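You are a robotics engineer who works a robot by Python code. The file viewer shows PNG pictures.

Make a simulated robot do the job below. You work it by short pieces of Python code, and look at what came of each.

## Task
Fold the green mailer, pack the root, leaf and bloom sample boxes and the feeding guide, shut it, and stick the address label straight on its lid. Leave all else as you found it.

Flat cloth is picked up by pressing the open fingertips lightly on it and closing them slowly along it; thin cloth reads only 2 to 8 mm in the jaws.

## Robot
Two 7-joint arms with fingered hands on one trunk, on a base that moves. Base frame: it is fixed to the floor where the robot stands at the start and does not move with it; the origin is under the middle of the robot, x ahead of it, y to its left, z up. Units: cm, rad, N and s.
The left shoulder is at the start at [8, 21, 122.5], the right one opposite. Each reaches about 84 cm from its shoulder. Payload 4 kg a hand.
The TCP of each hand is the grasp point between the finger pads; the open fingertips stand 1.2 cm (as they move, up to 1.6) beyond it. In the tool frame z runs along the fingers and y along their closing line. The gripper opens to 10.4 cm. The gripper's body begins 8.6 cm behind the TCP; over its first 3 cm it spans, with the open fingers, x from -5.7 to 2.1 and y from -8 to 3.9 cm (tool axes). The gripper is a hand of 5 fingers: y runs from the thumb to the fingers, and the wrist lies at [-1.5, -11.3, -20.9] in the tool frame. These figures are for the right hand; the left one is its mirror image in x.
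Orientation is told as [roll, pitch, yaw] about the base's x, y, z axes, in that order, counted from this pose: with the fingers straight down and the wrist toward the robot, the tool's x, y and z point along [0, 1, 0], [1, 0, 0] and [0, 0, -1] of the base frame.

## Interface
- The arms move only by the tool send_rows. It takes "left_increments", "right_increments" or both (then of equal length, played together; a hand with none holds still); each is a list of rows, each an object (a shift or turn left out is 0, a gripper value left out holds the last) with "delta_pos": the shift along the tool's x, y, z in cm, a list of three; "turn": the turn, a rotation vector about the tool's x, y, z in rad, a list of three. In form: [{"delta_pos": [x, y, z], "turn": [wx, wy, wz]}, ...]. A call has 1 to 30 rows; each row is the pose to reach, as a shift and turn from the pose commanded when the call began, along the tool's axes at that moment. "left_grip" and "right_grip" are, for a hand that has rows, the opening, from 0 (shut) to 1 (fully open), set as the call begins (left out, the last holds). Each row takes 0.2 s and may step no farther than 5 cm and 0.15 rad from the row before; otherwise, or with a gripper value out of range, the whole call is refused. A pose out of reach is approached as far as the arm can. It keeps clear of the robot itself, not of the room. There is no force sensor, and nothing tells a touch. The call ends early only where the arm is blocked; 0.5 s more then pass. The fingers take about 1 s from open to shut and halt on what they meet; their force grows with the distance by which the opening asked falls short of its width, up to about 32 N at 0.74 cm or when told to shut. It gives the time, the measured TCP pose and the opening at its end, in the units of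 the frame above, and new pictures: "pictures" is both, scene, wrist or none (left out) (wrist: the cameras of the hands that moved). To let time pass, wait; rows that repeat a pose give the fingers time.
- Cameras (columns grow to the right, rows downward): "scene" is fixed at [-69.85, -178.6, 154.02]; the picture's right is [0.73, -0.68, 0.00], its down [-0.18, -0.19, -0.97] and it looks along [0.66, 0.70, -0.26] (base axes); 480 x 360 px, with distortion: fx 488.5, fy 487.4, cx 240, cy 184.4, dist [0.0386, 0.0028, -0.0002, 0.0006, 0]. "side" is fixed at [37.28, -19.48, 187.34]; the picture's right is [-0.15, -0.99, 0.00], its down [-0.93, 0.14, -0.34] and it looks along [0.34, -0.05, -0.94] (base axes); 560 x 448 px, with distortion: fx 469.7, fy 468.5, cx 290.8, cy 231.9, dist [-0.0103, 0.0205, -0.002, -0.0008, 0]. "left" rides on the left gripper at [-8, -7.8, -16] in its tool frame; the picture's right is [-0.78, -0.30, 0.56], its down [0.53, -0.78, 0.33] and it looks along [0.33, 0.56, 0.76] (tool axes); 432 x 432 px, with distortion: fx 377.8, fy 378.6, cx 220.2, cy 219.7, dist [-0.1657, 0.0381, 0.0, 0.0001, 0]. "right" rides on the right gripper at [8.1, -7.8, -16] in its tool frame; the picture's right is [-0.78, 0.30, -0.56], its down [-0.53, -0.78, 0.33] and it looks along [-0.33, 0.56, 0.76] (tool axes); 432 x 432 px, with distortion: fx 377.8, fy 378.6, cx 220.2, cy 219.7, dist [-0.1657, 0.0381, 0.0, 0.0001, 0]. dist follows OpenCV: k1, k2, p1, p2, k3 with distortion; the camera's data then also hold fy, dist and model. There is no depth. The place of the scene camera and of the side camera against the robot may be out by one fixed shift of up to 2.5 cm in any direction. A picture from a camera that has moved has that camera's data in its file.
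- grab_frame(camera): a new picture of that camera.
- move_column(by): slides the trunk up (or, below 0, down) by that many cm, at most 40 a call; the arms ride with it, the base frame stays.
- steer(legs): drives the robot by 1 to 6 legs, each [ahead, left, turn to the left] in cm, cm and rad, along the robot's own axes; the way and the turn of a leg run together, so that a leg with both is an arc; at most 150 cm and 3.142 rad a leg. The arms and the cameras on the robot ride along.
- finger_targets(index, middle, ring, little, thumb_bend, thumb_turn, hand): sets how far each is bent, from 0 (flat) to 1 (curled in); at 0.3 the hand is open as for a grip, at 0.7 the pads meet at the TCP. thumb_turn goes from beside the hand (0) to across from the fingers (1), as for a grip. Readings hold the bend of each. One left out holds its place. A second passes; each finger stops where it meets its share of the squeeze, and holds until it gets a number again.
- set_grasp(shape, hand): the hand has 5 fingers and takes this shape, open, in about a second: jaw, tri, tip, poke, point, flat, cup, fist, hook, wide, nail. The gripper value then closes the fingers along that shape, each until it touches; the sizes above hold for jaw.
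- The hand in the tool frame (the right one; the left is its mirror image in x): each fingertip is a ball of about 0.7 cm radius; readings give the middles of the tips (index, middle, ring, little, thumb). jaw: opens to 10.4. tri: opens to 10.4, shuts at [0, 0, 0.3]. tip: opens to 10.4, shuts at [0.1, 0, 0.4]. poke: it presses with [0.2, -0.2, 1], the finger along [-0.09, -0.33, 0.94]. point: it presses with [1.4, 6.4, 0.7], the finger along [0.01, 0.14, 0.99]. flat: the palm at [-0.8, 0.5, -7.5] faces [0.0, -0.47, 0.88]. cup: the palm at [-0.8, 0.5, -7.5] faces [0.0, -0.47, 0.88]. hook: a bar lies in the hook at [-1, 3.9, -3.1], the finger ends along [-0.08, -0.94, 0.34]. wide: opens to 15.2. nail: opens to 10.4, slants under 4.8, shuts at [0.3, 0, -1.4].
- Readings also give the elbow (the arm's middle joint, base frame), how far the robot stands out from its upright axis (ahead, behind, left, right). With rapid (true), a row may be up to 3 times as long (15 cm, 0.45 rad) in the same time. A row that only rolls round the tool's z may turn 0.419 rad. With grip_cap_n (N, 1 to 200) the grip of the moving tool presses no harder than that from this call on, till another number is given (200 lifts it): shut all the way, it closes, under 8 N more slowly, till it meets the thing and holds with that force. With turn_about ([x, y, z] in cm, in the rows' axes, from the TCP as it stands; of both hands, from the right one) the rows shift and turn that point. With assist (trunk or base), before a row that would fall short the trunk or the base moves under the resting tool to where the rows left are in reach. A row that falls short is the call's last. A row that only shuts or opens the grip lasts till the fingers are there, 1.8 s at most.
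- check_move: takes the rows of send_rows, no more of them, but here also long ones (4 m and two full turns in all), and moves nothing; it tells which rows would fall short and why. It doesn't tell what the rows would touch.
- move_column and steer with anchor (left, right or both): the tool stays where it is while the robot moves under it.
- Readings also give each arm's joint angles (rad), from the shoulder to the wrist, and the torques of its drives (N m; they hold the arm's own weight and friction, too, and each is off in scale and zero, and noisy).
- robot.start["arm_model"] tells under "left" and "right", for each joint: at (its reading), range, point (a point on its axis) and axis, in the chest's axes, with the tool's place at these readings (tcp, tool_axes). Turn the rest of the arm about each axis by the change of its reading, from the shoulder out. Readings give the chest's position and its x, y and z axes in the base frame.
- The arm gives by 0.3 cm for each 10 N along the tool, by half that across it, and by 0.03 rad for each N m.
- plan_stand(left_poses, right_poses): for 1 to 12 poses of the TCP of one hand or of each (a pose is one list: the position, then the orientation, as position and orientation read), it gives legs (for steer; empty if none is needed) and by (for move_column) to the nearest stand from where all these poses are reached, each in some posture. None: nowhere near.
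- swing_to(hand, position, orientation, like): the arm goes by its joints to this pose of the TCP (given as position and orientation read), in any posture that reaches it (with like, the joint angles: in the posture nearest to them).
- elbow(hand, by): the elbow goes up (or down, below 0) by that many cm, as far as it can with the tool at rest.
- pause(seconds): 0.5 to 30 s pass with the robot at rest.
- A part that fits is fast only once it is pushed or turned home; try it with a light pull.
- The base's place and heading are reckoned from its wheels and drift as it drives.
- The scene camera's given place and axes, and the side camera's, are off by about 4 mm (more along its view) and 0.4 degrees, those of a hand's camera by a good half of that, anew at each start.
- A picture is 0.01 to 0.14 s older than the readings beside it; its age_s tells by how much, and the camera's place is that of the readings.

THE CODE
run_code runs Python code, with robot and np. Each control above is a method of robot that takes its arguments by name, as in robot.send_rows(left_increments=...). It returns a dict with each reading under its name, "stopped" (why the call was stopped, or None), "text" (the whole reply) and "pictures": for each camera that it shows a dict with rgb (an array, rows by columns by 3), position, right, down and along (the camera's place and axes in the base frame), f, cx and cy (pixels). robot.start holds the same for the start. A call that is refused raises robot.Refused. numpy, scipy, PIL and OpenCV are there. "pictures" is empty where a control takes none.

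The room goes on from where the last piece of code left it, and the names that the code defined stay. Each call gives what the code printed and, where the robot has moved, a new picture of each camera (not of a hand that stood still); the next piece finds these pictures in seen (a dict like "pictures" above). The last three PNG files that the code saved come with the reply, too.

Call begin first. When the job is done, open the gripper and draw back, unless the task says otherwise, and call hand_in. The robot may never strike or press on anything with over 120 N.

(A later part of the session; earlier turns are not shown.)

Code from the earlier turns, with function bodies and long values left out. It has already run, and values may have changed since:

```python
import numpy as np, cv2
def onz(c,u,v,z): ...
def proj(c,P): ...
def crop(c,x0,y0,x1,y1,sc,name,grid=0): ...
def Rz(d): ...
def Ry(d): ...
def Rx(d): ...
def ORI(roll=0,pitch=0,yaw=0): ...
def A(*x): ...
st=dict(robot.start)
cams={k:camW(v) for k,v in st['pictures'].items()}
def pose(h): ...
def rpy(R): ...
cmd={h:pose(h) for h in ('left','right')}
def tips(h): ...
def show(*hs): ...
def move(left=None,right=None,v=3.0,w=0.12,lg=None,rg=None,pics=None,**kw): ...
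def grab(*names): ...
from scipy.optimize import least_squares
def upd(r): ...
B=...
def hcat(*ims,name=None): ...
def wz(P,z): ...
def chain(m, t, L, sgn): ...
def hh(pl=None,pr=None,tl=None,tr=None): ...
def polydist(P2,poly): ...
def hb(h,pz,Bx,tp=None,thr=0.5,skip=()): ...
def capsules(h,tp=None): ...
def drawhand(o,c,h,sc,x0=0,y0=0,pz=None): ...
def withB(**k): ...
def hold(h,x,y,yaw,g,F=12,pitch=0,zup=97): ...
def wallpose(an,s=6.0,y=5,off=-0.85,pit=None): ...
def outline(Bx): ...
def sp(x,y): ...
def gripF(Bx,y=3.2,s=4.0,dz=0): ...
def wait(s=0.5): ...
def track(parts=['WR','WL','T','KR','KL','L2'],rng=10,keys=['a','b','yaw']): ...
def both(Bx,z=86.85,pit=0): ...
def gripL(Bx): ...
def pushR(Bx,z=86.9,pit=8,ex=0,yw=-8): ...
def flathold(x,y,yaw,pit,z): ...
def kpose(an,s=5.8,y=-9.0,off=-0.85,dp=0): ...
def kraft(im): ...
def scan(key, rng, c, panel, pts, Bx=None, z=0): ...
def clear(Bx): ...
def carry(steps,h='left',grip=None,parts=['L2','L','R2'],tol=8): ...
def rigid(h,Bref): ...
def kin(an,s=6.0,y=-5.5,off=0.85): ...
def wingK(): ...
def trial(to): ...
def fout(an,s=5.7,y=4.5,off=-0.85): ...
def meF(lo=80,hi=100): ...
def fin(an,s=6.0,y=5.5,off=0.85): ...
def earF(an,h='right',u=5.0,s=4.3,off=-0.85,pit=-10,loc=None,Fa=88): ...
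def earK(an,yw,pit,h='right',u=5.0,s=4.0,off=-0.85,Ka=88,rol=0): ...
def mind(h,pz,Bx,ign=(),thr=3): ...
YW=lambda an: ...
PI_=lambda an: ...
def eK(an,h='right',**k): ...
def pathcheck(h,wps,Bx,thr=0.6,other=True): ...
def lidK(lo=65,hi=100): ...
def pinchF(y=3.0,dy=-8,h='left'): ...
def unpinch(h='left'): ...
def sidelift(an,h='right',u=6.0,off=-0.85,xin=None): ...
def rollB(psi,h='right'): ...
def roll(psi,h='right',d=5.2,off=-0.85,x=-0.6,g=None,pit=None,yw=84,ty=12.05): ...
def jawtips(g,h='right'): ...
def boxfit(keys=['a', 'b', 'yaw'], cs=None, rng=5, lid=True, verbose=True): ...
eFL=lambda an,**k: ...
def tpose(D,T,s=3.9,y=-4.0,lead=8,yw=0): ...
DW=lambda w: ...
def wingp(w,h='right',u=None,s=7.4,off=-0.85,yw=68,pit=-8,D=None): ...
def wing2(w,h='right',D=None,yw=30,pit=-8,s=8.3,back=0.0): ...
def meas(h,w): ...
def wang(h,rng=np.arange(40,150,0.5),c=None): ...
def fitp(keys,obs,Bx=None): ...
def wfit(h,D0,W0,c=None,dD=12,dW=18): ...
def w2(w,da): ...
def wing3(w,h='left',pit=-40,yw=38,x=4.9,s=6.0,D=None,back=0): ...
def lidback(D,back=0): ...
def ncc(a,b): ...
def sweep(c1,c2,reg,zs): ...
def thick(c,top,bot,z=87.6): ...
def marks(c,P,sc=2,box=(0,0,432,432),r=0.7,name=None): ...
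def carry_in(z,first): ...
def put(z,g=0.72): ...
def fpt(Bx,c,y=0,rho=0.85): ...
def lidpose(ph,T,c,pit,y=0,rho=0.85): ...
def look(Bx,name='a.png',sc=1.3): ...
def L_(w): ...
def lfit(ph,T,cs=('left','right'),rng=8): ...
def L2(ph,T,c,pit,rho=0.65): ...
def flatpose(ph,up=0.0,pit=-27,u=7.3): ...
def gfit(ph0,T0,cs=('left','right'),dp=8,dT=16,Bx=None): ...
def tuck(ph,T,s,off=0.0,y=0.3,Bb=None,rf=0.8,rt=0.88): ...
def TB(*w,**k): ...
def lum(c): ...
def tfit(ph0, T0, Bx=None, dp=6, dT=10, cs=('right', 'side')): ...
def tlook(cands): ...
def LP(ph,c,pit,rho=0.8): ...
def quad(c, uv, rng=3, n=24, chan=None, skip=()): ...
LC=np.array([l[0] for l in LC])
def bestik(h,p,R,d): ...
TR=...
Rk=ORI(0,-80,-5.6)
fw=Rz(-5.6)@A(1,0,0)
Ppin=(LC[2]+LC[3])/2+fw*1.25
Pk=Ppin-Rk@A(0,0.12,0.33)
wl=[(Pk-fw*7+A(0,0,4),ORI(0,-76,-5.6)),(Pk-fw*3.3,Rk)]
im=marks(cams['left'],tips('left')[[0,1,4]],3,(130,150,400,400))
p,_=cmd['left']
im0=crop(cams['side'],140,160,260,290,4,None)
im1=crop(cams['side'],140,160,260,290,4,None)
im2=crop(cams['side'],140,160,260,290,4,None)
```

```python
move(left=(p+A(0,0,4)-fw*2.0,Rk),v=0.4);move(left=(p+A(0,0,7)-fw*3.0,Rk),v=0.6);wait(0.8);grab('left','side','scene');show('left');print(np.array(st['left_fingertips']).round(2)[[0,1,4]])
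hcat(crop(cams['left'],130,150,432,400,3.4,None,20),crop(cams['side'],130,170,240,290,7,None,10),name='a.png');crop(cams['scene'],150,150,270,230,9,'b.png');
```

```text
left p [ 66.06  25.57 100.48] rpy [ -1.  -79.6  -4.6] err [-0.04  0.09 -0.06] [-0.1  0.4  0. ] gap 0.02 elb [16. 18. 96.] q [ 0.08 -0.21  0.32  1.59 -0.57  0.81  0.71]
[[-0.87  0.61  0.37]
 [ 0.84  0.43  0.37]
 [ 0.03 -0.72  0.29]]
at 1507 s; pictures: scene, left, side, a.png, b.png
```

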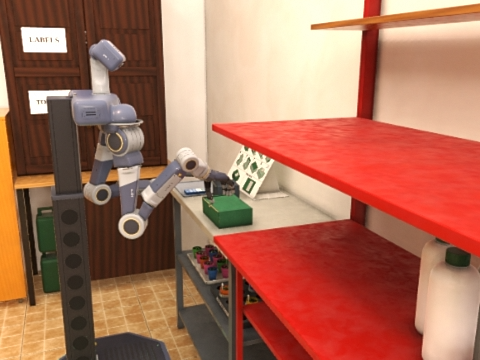

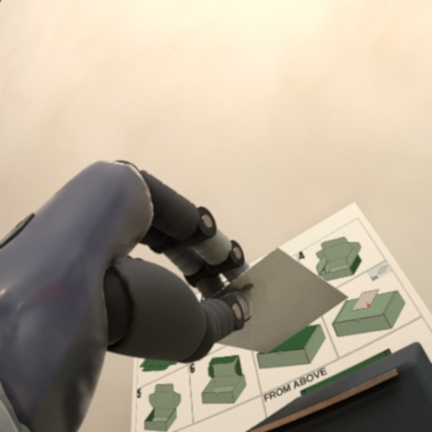

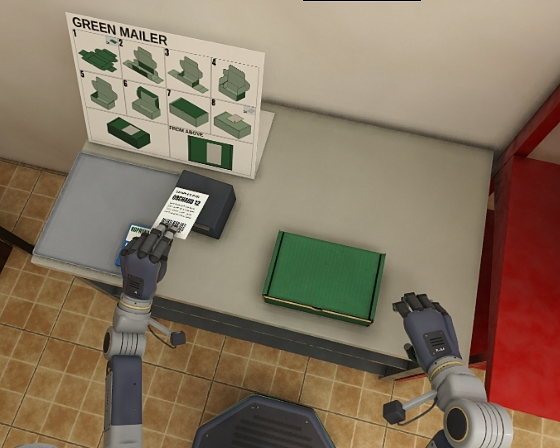

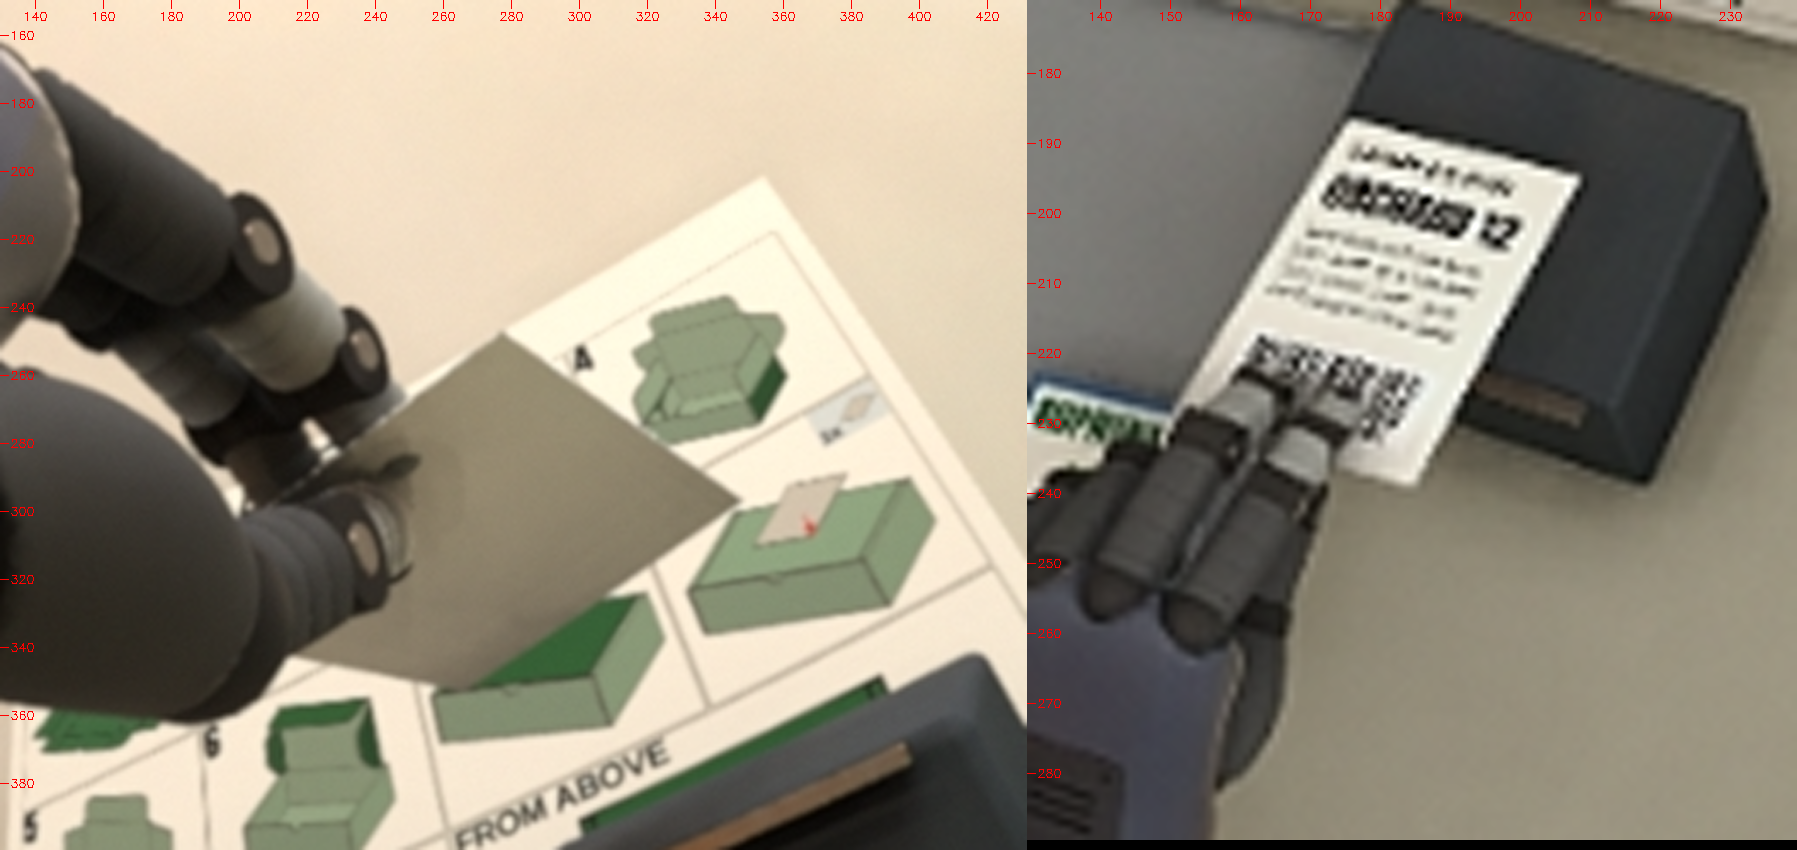

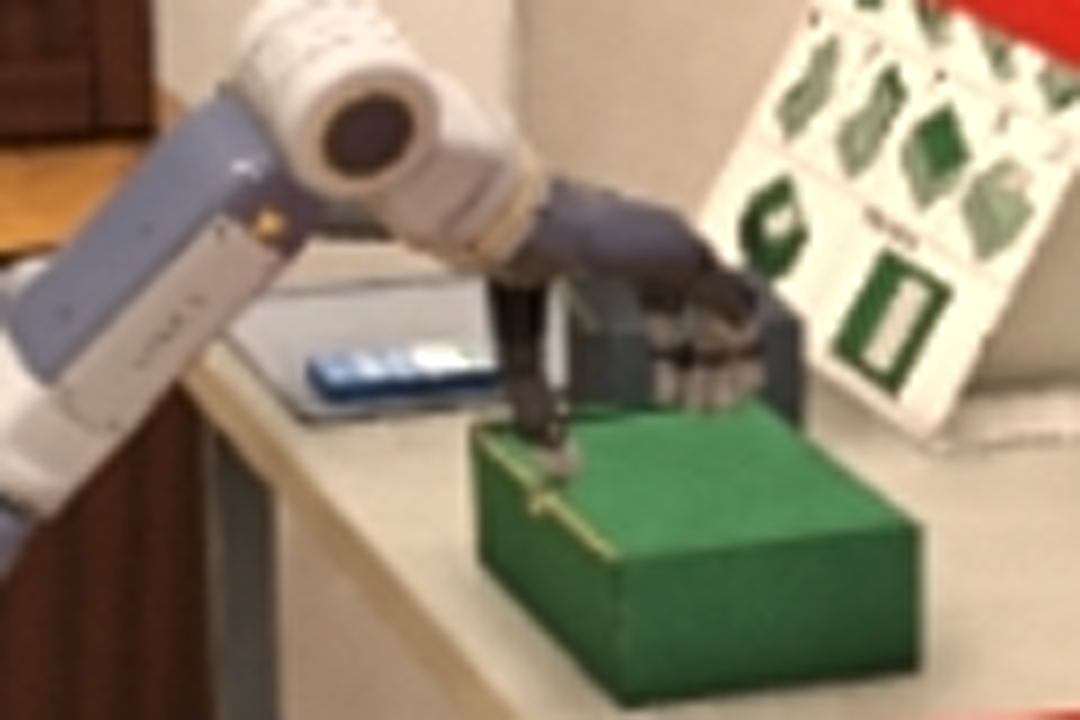

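```python
LL=np.array([[5.68,3.84,0],[5.68,-3.84,0],[-5.68,-3.84,0],[-5.68,3.84,0]]) # far-left, far-right, near-right, near-left
def labfit(obs,x0):
    f=lambda x:np.concatenate([proj(c,x[:3]+Rz(x[5])@Ry(x[4])@Rx(x[3])@LL[i])[0]-uv for c,i,uv in obs])
    r=least_squares(f,x0);print('label',r.x.round(2),'res',r.fun.round(1));x=r.x;return x[:3],Rz(x[5])@Ry(x[4])@Rx(x[3])
cl,cs_=cams['left'],cams['side']
Pl_,Rl_=labfit([(cl,2,A(277.3,247)),(cl,1,A(347.5,296.5)),(cl,0,A(269.5,352)),(cs_,0,A(175.3,186.3)),(cs_,1,A(208.6,194.6)),(cs_,2,A(185.4,238.9))],[70.7,25,99.5,0,12,-5.6])
ph_,Rh_=pose('left');tL=Rh_.T@(Pl_-ph_);RL=Rh_.T@Rl_;print(tL.round(2),RL.round(3),(Pl_+LL@Rl_.T).round(2))
LIDZ=lambda a:93.62-(73.6-a)*0.035
def labpose(tau,up=0.0,ca=66.6,cb=-7.85,yaw=0.45):
    Rw=Rz(yaw)@Ry(tau);far=A(ca,cb,0)+Rz(yaw)@A(5.68,0,0);far[2]=LIDZ(far[0])+0.05+up
    Rh=Rw@RL.T;return (far-Rw@A(5.68,0,0)-Rh@tL,Rh)
tpP=np.array(st['left_fingertips'])
for tau in (14,16,18,20):
    pz=labpose(tau);print(tau,pz[0].round(2),rpy(pz[1]).round(1),hb('left',pz,B,tpP,thr=1.2))
```

```text
label [70.78 25.16 99.31 -7.45 11.9  -6.17] res [ 0.3  0.1  2.4 -1.5 -2.2  1.3  0.1 -0.8 -0.2 -0.5 -2.  -0.8]
[ 0.05 -0.3   4.87] [[-0.01  0.99  0.12]
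 [-0.03 -0.12  0.99]
 [ 1.    0.01  0.03]] [[ 76.61  28.36  97.65]
 [ 76.    20.77  98.62]
 [ 64.95  21.96 100.97]
 [ 65.56  29.56  99.99]]
14 [62.07 -8.01 96.33] [ 29.9 -75.7 -29.8] {'F:t0': 1.0, 'F:t1': -0.2, 'F:t2': 0.5, 'D:t1': 0.2, 'D:t2': 0.4, 'T:t1': 0.2, 'T:t2': 0.4}
16 [62.17 -8.01 96.68] [ 26.2 -73.9 -26.3] {'F:t1': 0.2, 'F:t2': 0.8, 'D:t1': 0.6, 'D:t2': 0.8, 'T:t1': 0.6, 'T:t2': 0.8}
18 [62.29 -8.   97.03] [ 23.3 -72.1 -23.5] {'F:t1': 0.7, 'F:t2': 1.2, 'D:t1': 1.0, 'T:t1': 1.0}
20 [62.41 -8.   97.38] [ 20.9 -70.3 -21.2] {'F:t1': 1.1}
at 1507 s; pictures: none, as the robot has not moved
```

```python
pz=labpose(16.5,2.2)
wl=[(A(63,17,101.5),Rk),(A(62.3,4,101),labpose(15)[1]),(wz(pz[0],100.8),pz[1]),pz]
upd(robot.set_grasp(shape='poke',hand='right'));wait(0.5);tpK=np.array(st['right_fingertips']);print(tpK.round(2))
move(right=(A(66,-21,101),ORI(0,-10,55)),v=2)
if pathcheck('left',wl,B,thr=1):
    move(left=wl[:3],v=1.2,w=0.04);move(left=wl[3],v=0.6);wait(0.8);grab('left','right','side');show();print(np.array(st['left_fingertips']).round(2)[[0,1,4]])
    hcat(crop(cams['left'],130,150,432,400,2.8,None,20),crop(cams['right'],0,0,432,432,2,None,20),name='a.png');crop(cams['side'],255,220,400,340,8,'b.png',10)
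```

```text
[[ 0.15  0.19  0.27]
 [-0.9  -0.44 -4.78]
 [-2.49 -0.72 -5.53]
 [-3.81 -0.95 -6.14]
 [ 0.63 -0.35 -3.97]]
left hits {} hands (8.8, 'f01', 'f00')
every row is in reach
left p [62.31 -7.97 98.99] rpy [ 26.2 -73.6 -26.2] err [0.11 0.03 0.02] [ 0.1 -0.2  0.1] gap 0.02 elb [14. 11. 98.] q [ 0.83 -0.4  -1.37  1.44  0.34  0.8  -0.93]
right p [ 66.12 -21.14 100.96] rpy [ -0.1 -10.   55. ] err [ 0.12 -0.14 -0.04] [-0.  -0.1 -0. ] gap 0.03 elb [ 36. -35. 101.] q [ 0.7   0.64 -0.56  1.68  1.05 -1.64 -0.72]
[[-0.87  0.54  0.35]
 [ 0.84  0.43  0.37]
 [ 0.03 -0.72  0.29]]
at 1519 s; pictures: scene, right, left, side, a.png, b.png
```

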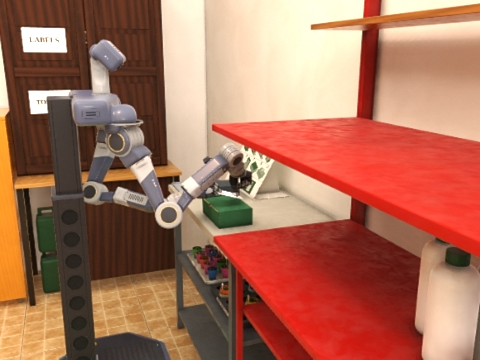

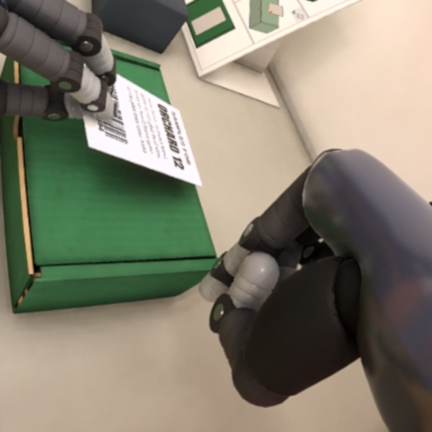

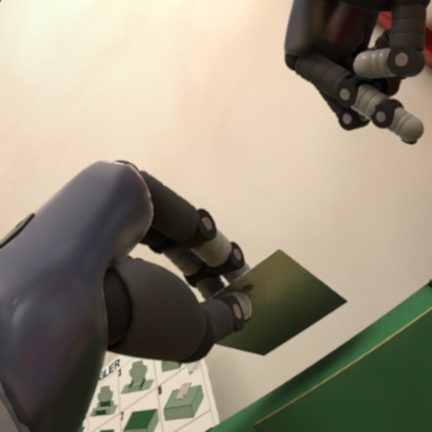

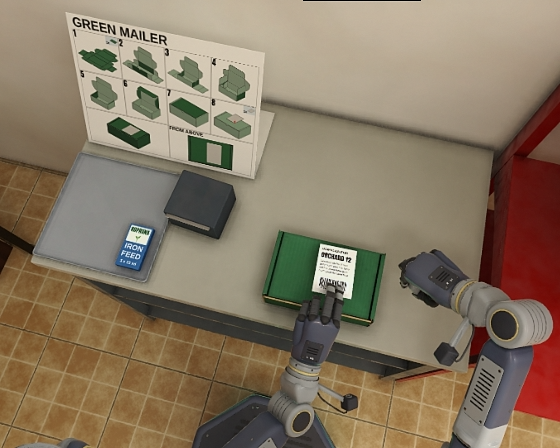

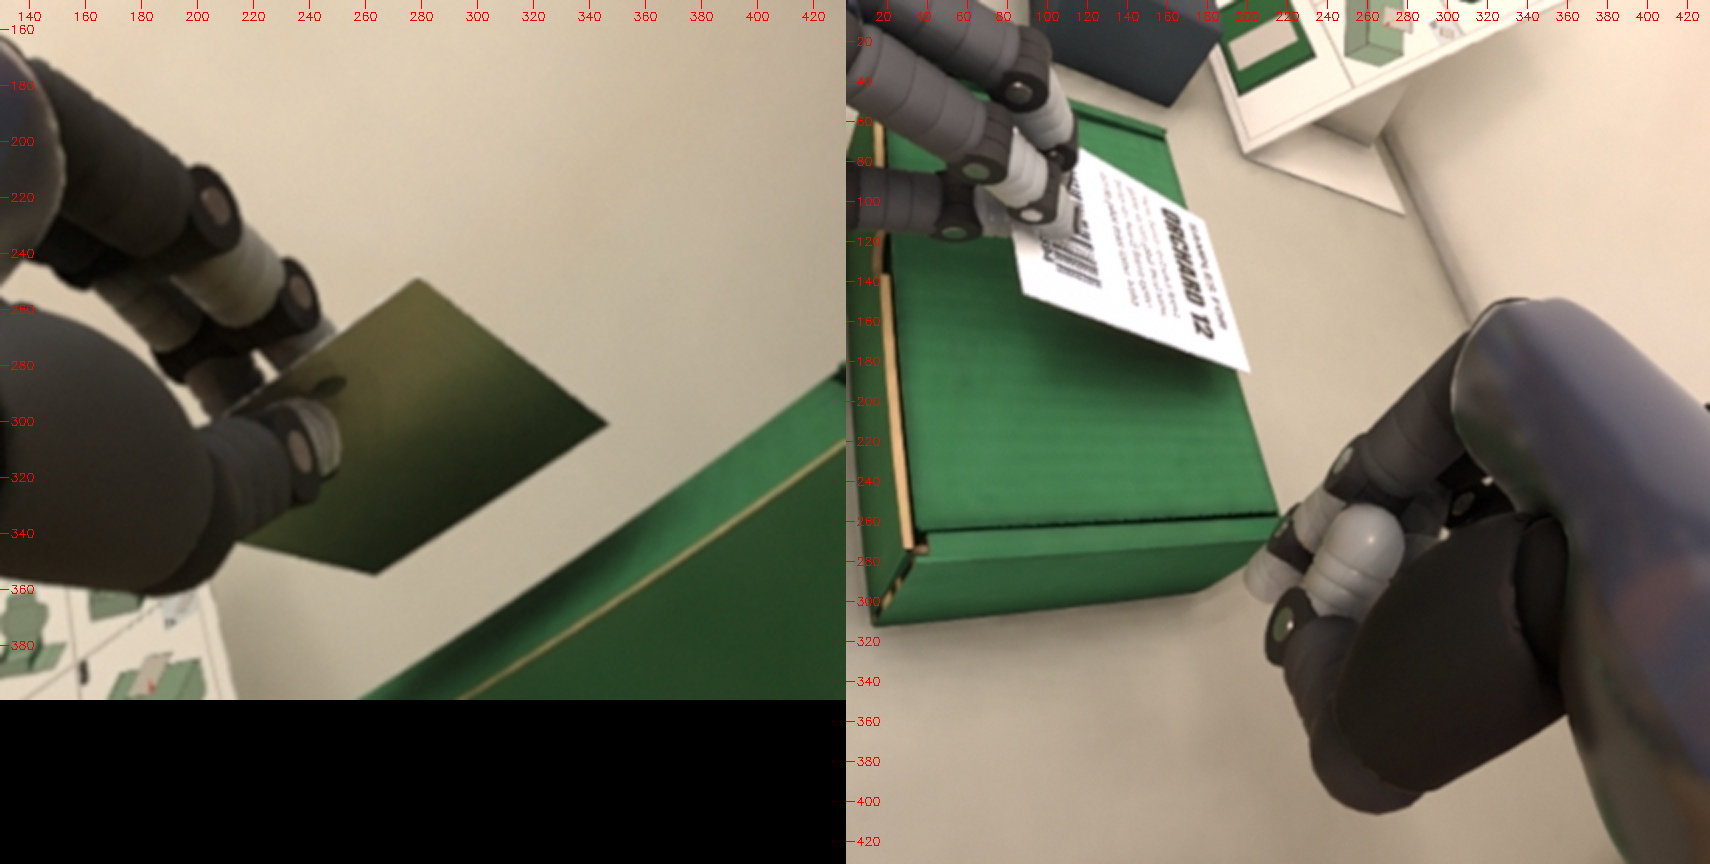

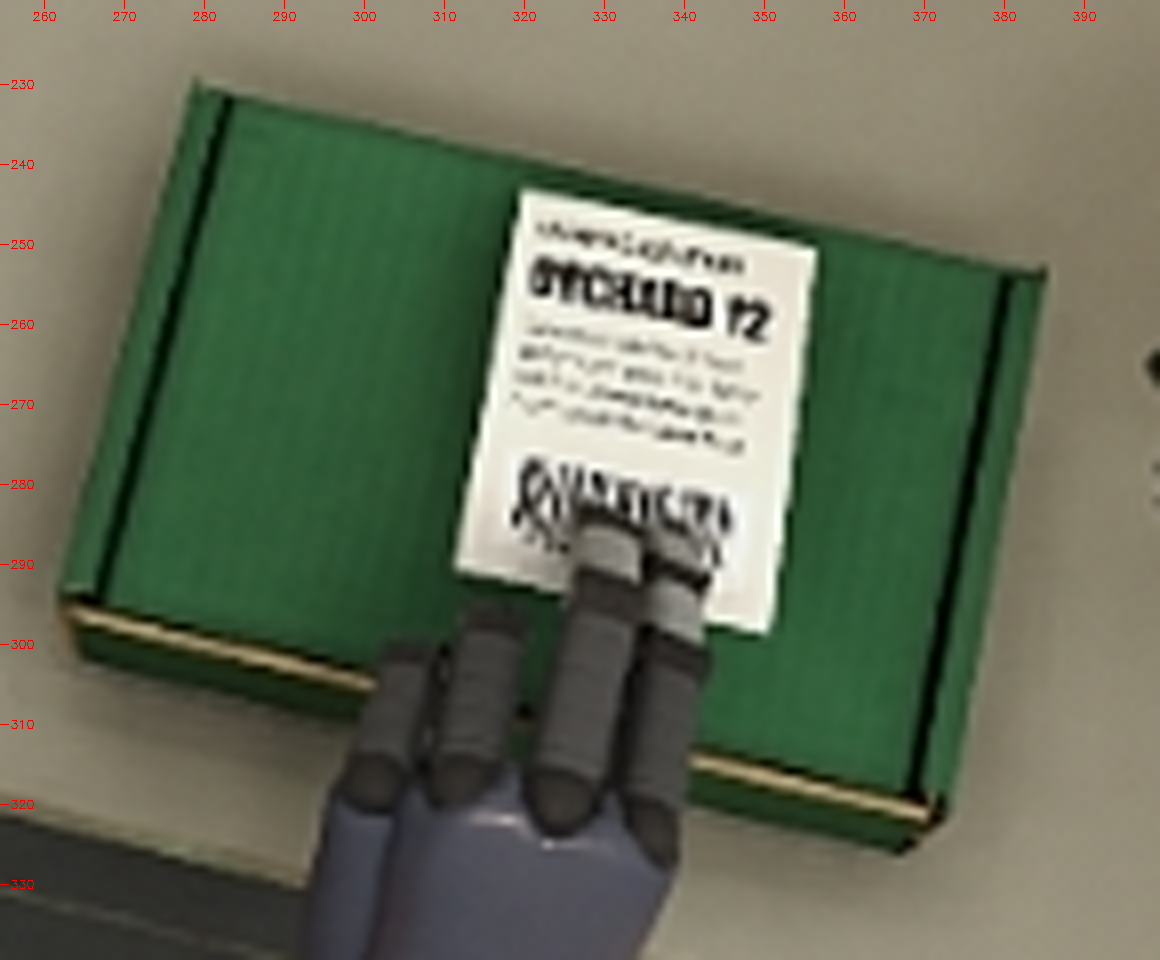

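```python
cl,cr,cs_=cams['left'],cams['right'],cams['side']
obs=[(cl,2,A(278.7,248.5)),(cl,1,A(346.8,300.8)),(cl,0,A(263.5,354.7)),(cr,2,A(88.3,146)),(cr,1,A(201.7,185.5)),(cr,0,A(178.8,109)),(cs_,0,A(319.6,242.8)),(cs_,1,A(356.6,250.4)),(cs_,2,A(350.2,298.6)),(cs_,3,A(311.4,290.6))]
Pl_,Rl_=labfit(obs,[66.8,-7.9,97.5,0,17,0.5]);labfit(obs[3:],[66.8,-7.9,97.5,0,17,0.5]);labfit(obs[:3]+obs[6:],[66.8,-7.9,97.5,0,17,0.5])
print((Pl_+LL@Rl_.T).round(2))
print('lid corners side',[onz(cs_,u,v,z).round(2) for u,v,z in ((283.5,231.7,93.6),(379.7,253.6,93.6),(367.7,318,93.15),(267.8,294,93.15))])
print('lid right cam',[onz(cr,u,v,z).round(2) for u,v,z in ((214.5,255.5,93.6),(158,69,93.6))])
ph_,Rh_=pose('left');tL=Rh_.T@(Pl_-ph_);RL=Rh_.T@Rl_;print(tL.round(2),RL.round(3))
for tau in (16,17,18):
    pz=labpose(tau);print(tau,pz[0].round(2),rpy(pz[1]).round(1),hb('left',pz,B,tpP,thr=1.2))
```

```text
label [66.78 -7.71 97.44  2.46 17.14  2.71] res [-0.5  0.1 -0.3 -0.3 -2.1  0.2  0.3  0.8  0.2  1.3  0.1  1.5 -0.2 -0.  -0.2  0.2  0.   0.2 -1.  -0.4]
label [66.69 -7.73 97.58  2.89 17.2   3.09] res [ 0.1  0.   0.2  0.3  0.1 -0.1 -0.3  0.2 -0.3  0.3  0.3  0.4 -0.8 -0. ]
label [66.83 -7.75 97.4   2.16 17.25  2.52] res [ 0.2 -0.   0.6 -0.5 -0.8  0.5  0.1 -0.1  0.1  0.2  0.2 -0.  -0.8 -0.6]
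[[ 72.07  -3.62  95.92]
 [ 72.34 -11.29  95.61]
 [ 61.49 -11.81  98.95]
 [ 61.23  -4.14  99.27]]
lid corners side [array([73.47,  4.32, 93.6 ]), array([ 73.54, -16.23,  93.6 ]), array([ 59.89, -16.36,  93.15]), array([59.84,  4.14, 93.15])]
lid right cam [array([ 73.36, -16.44,  93.6 ]), array([73.19,  4.38, 93.6 ])]
[ 0.13 -0.39  4.72] [[ 0.02  0.99  0.1 ]
 [-0.05 -0.09  0.99]
 [ 1.   -0.03  0.04]]
16 [62.32 -7.92 96.65] [ 20.  -75.7 -21.8] {'F:t0': 1.0, 'F:t1': 0.2, 'F:t2': 0.9, 'D:t1': 0.5, 'D:t2': 0.8, 'T:t1': 0.5, 'T:t2': 0.8}
17 [62.37 -7.92 96.83] [ 18.6 -74.7 -20.4] {'F:t0': 1.1, 'F:t1': 0.4, 'F:t2': 1.0, 'D:t1': 0.7, 'D:t2': 1.0, 'T:t1': 0.7, 'T:t2': 1.0}
18 [62.43 -7.92 97.  ] [ 17.3 -73.8 -19.2] {'F:t1': 0.6, 'D:t1': 0.9, 'D:t2': 1.2, 'T:t1': 0.9, 'T:t2': 1.2}
at 1519 s; pictures: none, as the robot has not moved
```

```python
def labnow():
    ph_,Rh_=pose('left');return ph_+Rh_@tL,Rh_@RL
def labmeas(P0=None,R0_=None,show_=True):
    if P0 is None: P0,R0_=labnow()
    C=P0+LL@R0_.T;cr,cs_=cams['right'],cams['side']
    qr=quad(cr,quad(cr,proj(cr,C),7),3);qs=quad(cs_,quad(cs_,proj(cs_,C),3),2)
    x0=np.r_[P0,0,np.degrees(np.arcsin(-R0_[2,0])),np.degrees(np.arctan2(R0_[1,0],R0_[0,0]))]
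    P,R=labfit([(cr,i,qr[i]) for i in (0,1,2)]+[(cs_,i,qs[i]) for i in range(4)],x0);C=P+LL@R.T;print(C.round(2))
    hcat(marks(cr,C,2,r=0.08),marks(cs_,C,7,(255,220,390,340),r=0.12),name='a.png');return P,R
pz=labpose(17.5,0.8,ca=66.55);err=A(0.1,0.03,0.02)
move(left=(pz[0]-err,pz[1]),v=0.25,w=0.015);wait(0.8);grab('left','right','side');show('left')
Pl_,Rl_=labmeas()
```

```text
left p [62.11 -7.79 97.67] rpy [ 18.2 -74.3 -20. ] err [-0.14  0.16 -0.02] [ 0.1 -0.  -0.1] gap 0.02 elb [15. 12. 97.] q [ 0.82 -0.37 -1.37  1.39  0.36  0.83 -0.87]
label [66.62 -8.02 96.14  2.01 17.73 -0.97] res [ 0.1  0.1 -0.1 -0.3  0.4  0.2  0.  -0.   0.4  0.7 -0.3  0.5 -0.5  0.2]
[[ 72.13  -4.27  94.54]
 [ 71.92 -11.94  94.29]
 [ 61.1  -11.76  97.75]
 [ 61.31  -4.09  98.  ]]
at 1521 s; pictures: scene, left, side, a.png
```

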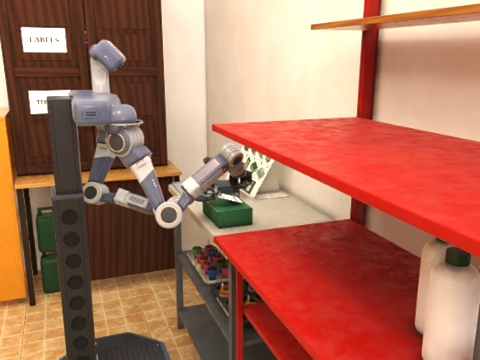

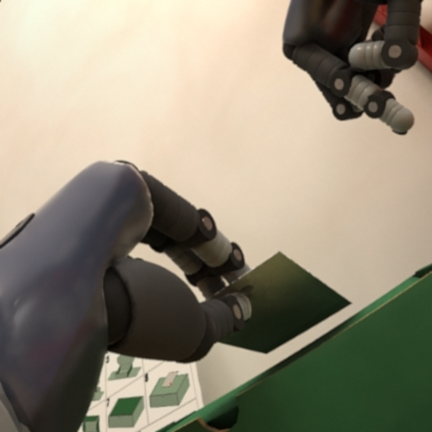

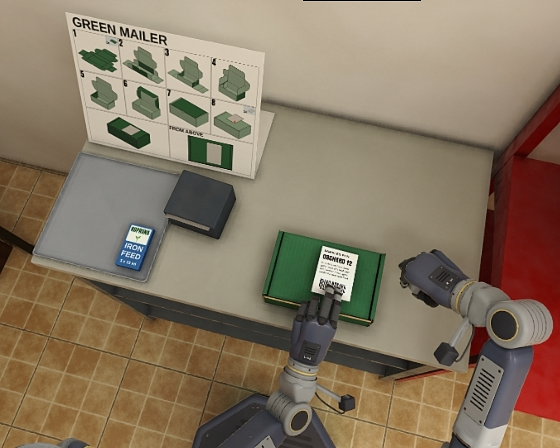

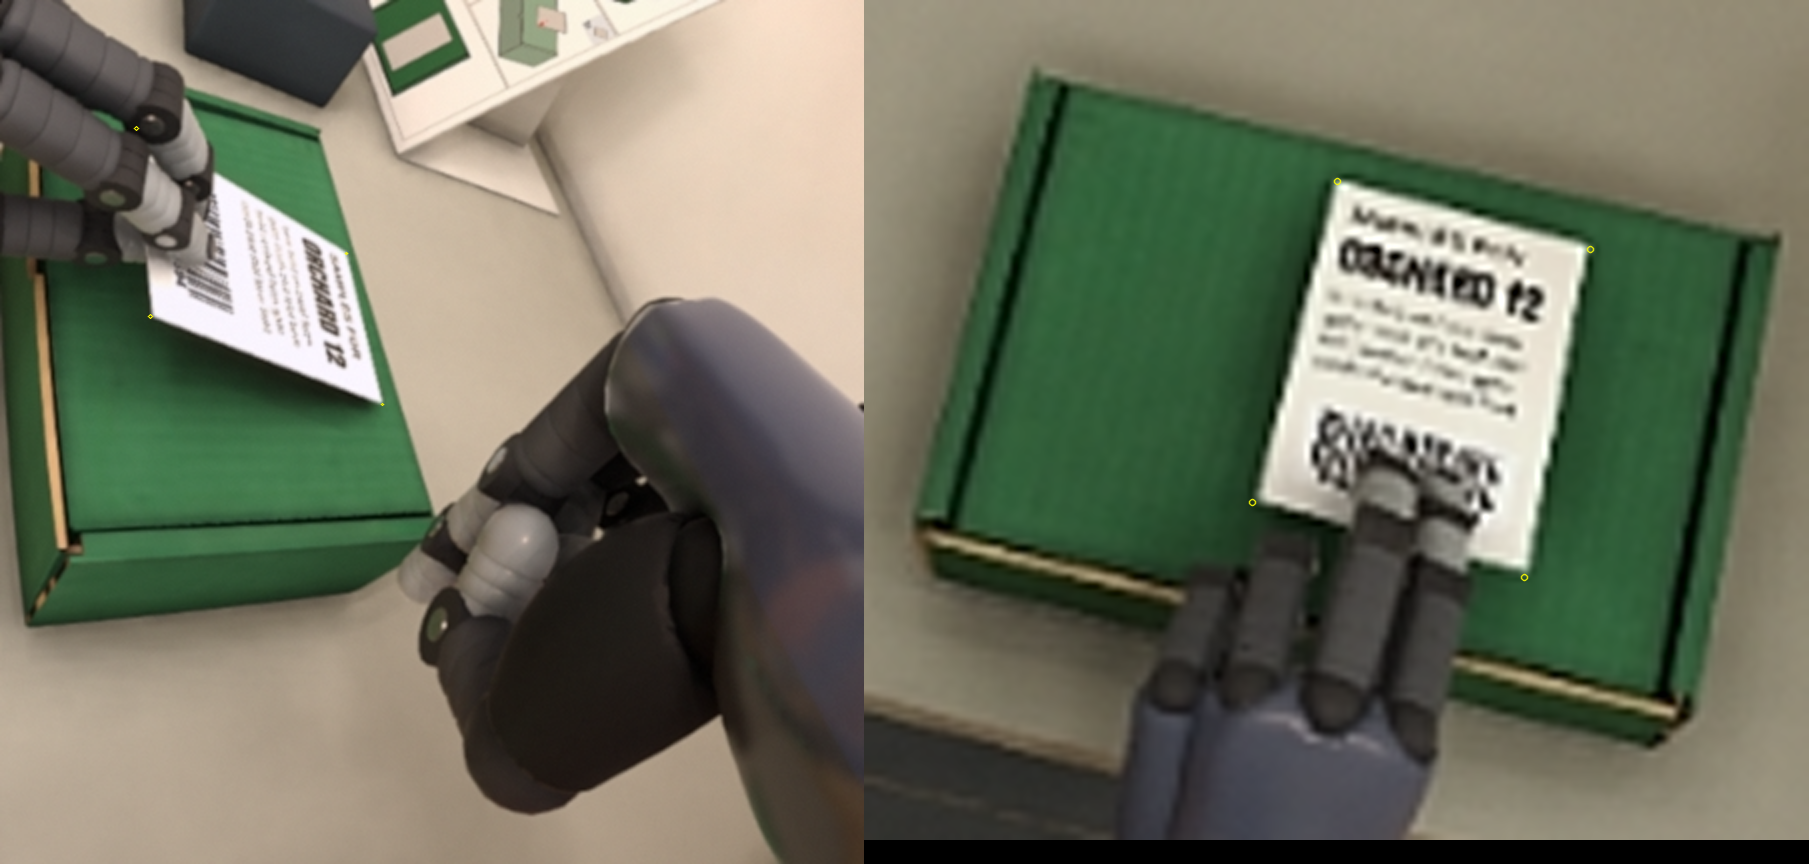

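```python
Va=cams['left'];wait(3);grab('left','right','side')
Pl_,Rl_=labmeas(Pl_,Rl_)
ph_,Rh_=pose('left');tL=Rh_.T@(Pl_-ph_);RL=Rh_.T@Rl_
pz=labpose(17.5,0.6,ca=66.6);err=pose('left')[0]-cmd['left'][0]
move(left=(pz[0]-err*0.5,pz[1]),v=0.15,w=0.008);wait(1);grab('left','right','side');show('left');print(np.array(st['left_fingertips']).round(2)[[0,1,4]])
Pl_,Rl_=labmeas()
hcat(crop(Va,200,230,370,370,5,None,20),crop(cams['left'],200,230,370,370,5,None,20),name='b.png');
```

```text
label [66.63 -7.97 96.16  0.72 17.81 -0.03] res [ 0.3  0.2 -0.3 -0.5  0.4  0.2 -0.   0.1  0.4  0.4 -0.2  0.6 -0.4  0.2]
[[ 72.05  -4.13  94.47]
 [ 72.02 -11.81  94.38]
 [ 61.2  -11.8   97.85]
 [ 61.24  -4.12  97.94]]
left p [62.39 -7.84 97.48] rpy [ 16.4 -74.8 -17.8] err [-0.01 -0.05  0.05] [ 0.1 -0.  -0.3] gap 0.02 elb [15. 12. 97.] q [ 0.84 -0.36 -1.39  1.38  0.36  0.85 -0.85]
[[-0.87  0.63  0.3 ]
 [ 0.9   0.36  0.25]
 [-0.04 -0.74  0.2 ]]
label [66.63 -7.67 95.89 -1.09 18.68  1.65] res [ 0.4  0.3 -0.3 -0.6  0.6  0.3  0.1 -0.   0.4  0.7 -0.4  0.9 -0.7  0.4]
[[ 71.88  -3.67  94.  ]
 [ 72.15 -11.35  94.14]
 [ 61.39 -11.66  97.78]
 [ 61.12  -3.99  97.64]]
at 1526 s; pictures: scene, side, a.png, b.png
```

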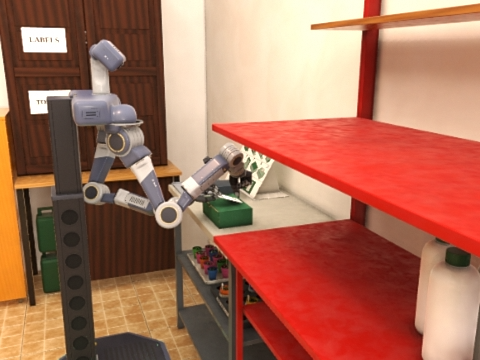

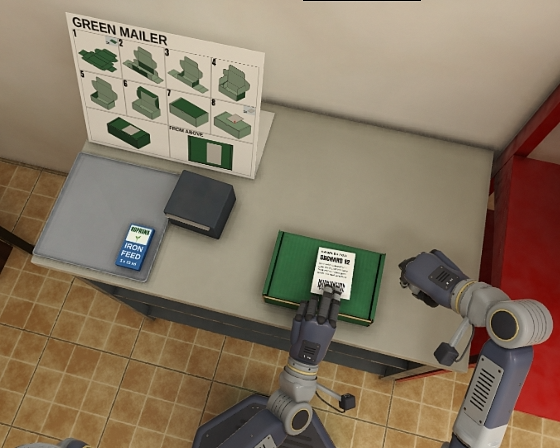

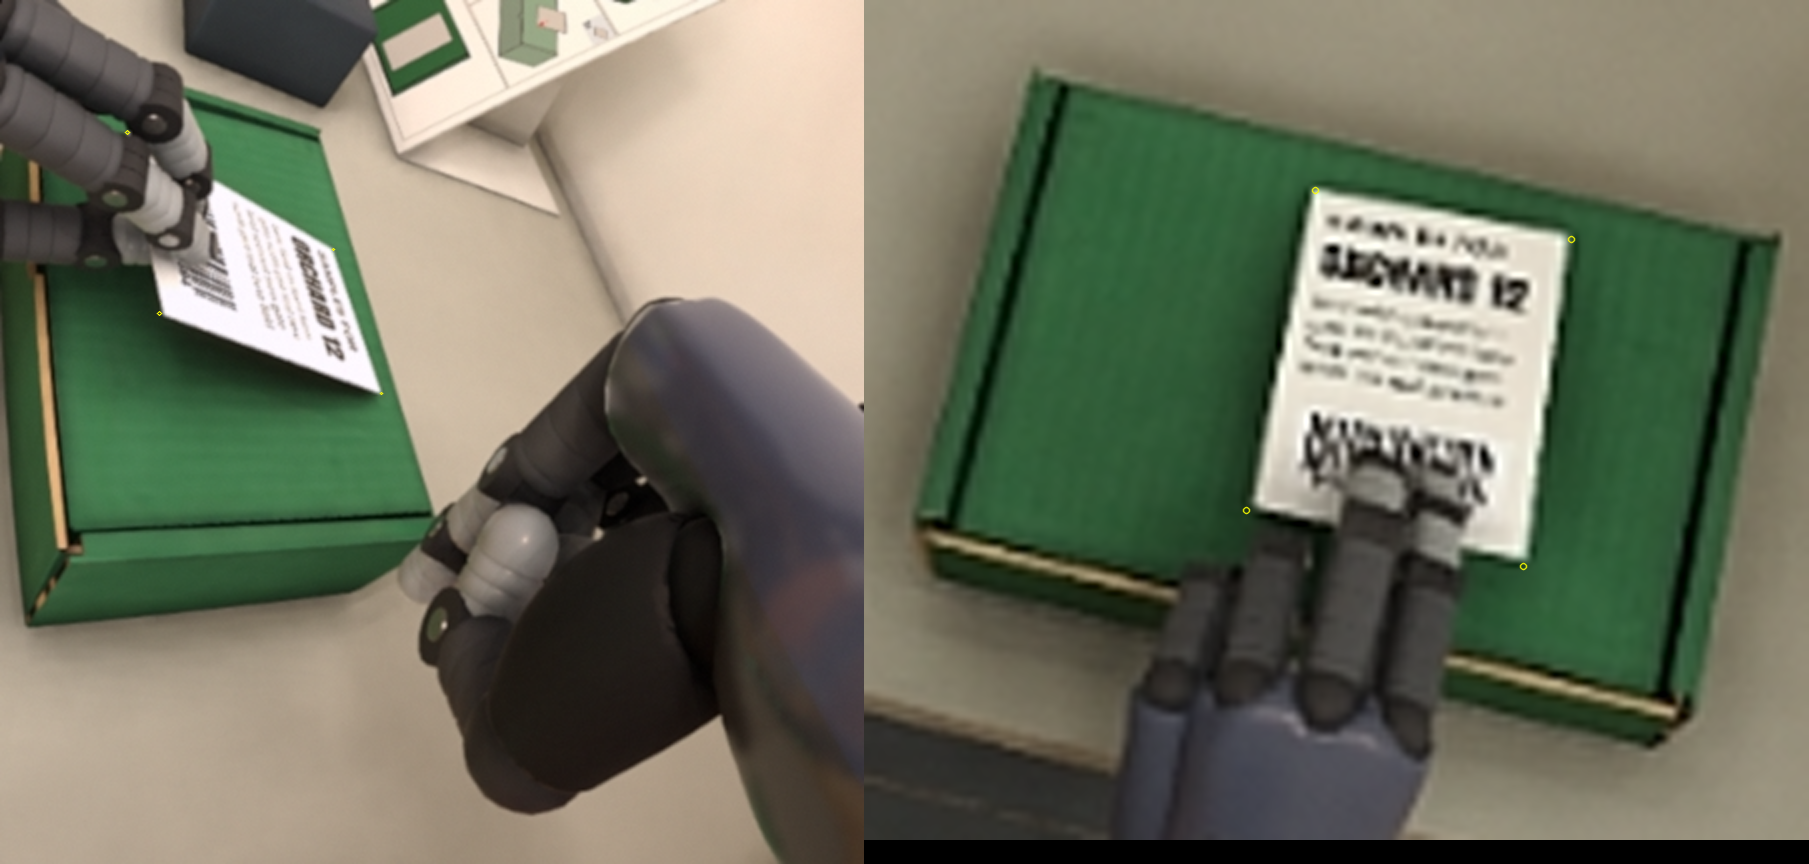

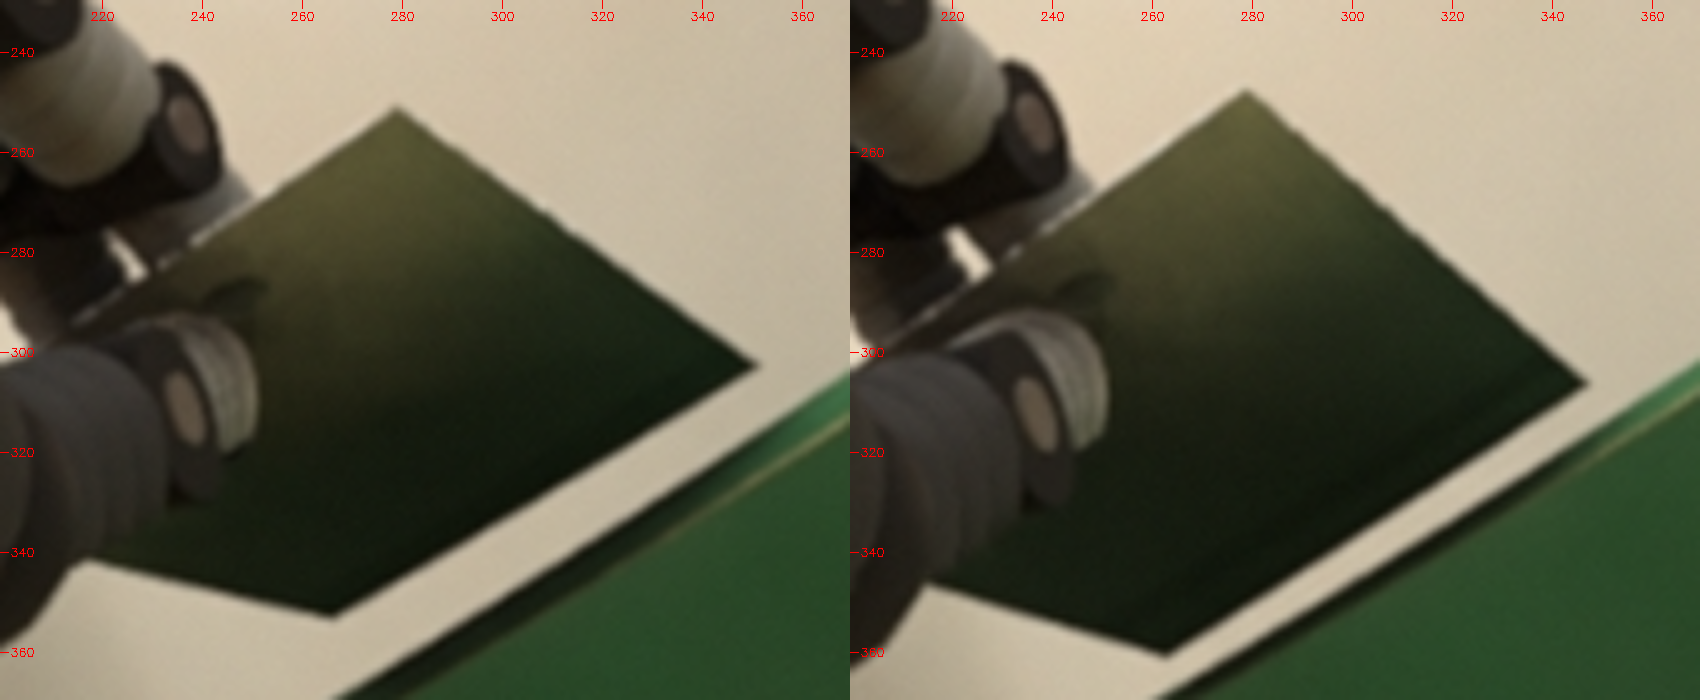

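```python
p,Rc=cmd['left'];Rc=Rz(-0.4)@Rc
move(left=(p+A(0.1,0,-0.62),Rc),v=0.12,w=0.008);wait(0.8);grab('left','right','side');show('left');print(np.array(st['left_fingertips']).round(2)[[0,1,4]],hb('left',pose('left'),B,thr=1))
Pl_,Rl_=labmeas(Pl_+A(0.1,0,-0.55),Rl_)
crop(cams['left'],180,220,432,400,5,'b.png',20);
```

```text
left p [62.45 -7.65 96.82] rpy [ 16.6 -74.7 -17.7] err [-0.05  0.14  0.01] [0.1 0.1 0.3] gap 0.07 elb [15. 12. 97.] q [ 0.86 -0.36 -1.4   1.35  0.36  0.87 -0.84]
[[-0.81  0.52  0.38]
 [ 0.9   0.36  0.25]
 [-0.04 -0.74  0.2 ]] {'F:t1': 0.4, 'D:t1': 0.7, 'D:t2': 1.0, 'T:t1': 0.7, 'T:t2': 1.0}
label [66.79 -7.74 95.35 -1.14 17.61  0.3 ] res [ 0.3  0.2 -0.3 -0.5  0.6  0.2  0.1  0.1  0.4  0.6 -0.5  0.8 -0.7  0.4]
[[ 72.16  -3.87  93.56]
 [ 72.25 -11.55  93.71]
 [ 61.42 -11.6   97.15]
 [ 61.33  -3.93  97.  ]]
at 1528 s; pictures: scene, left, side, a.png, b.png
```

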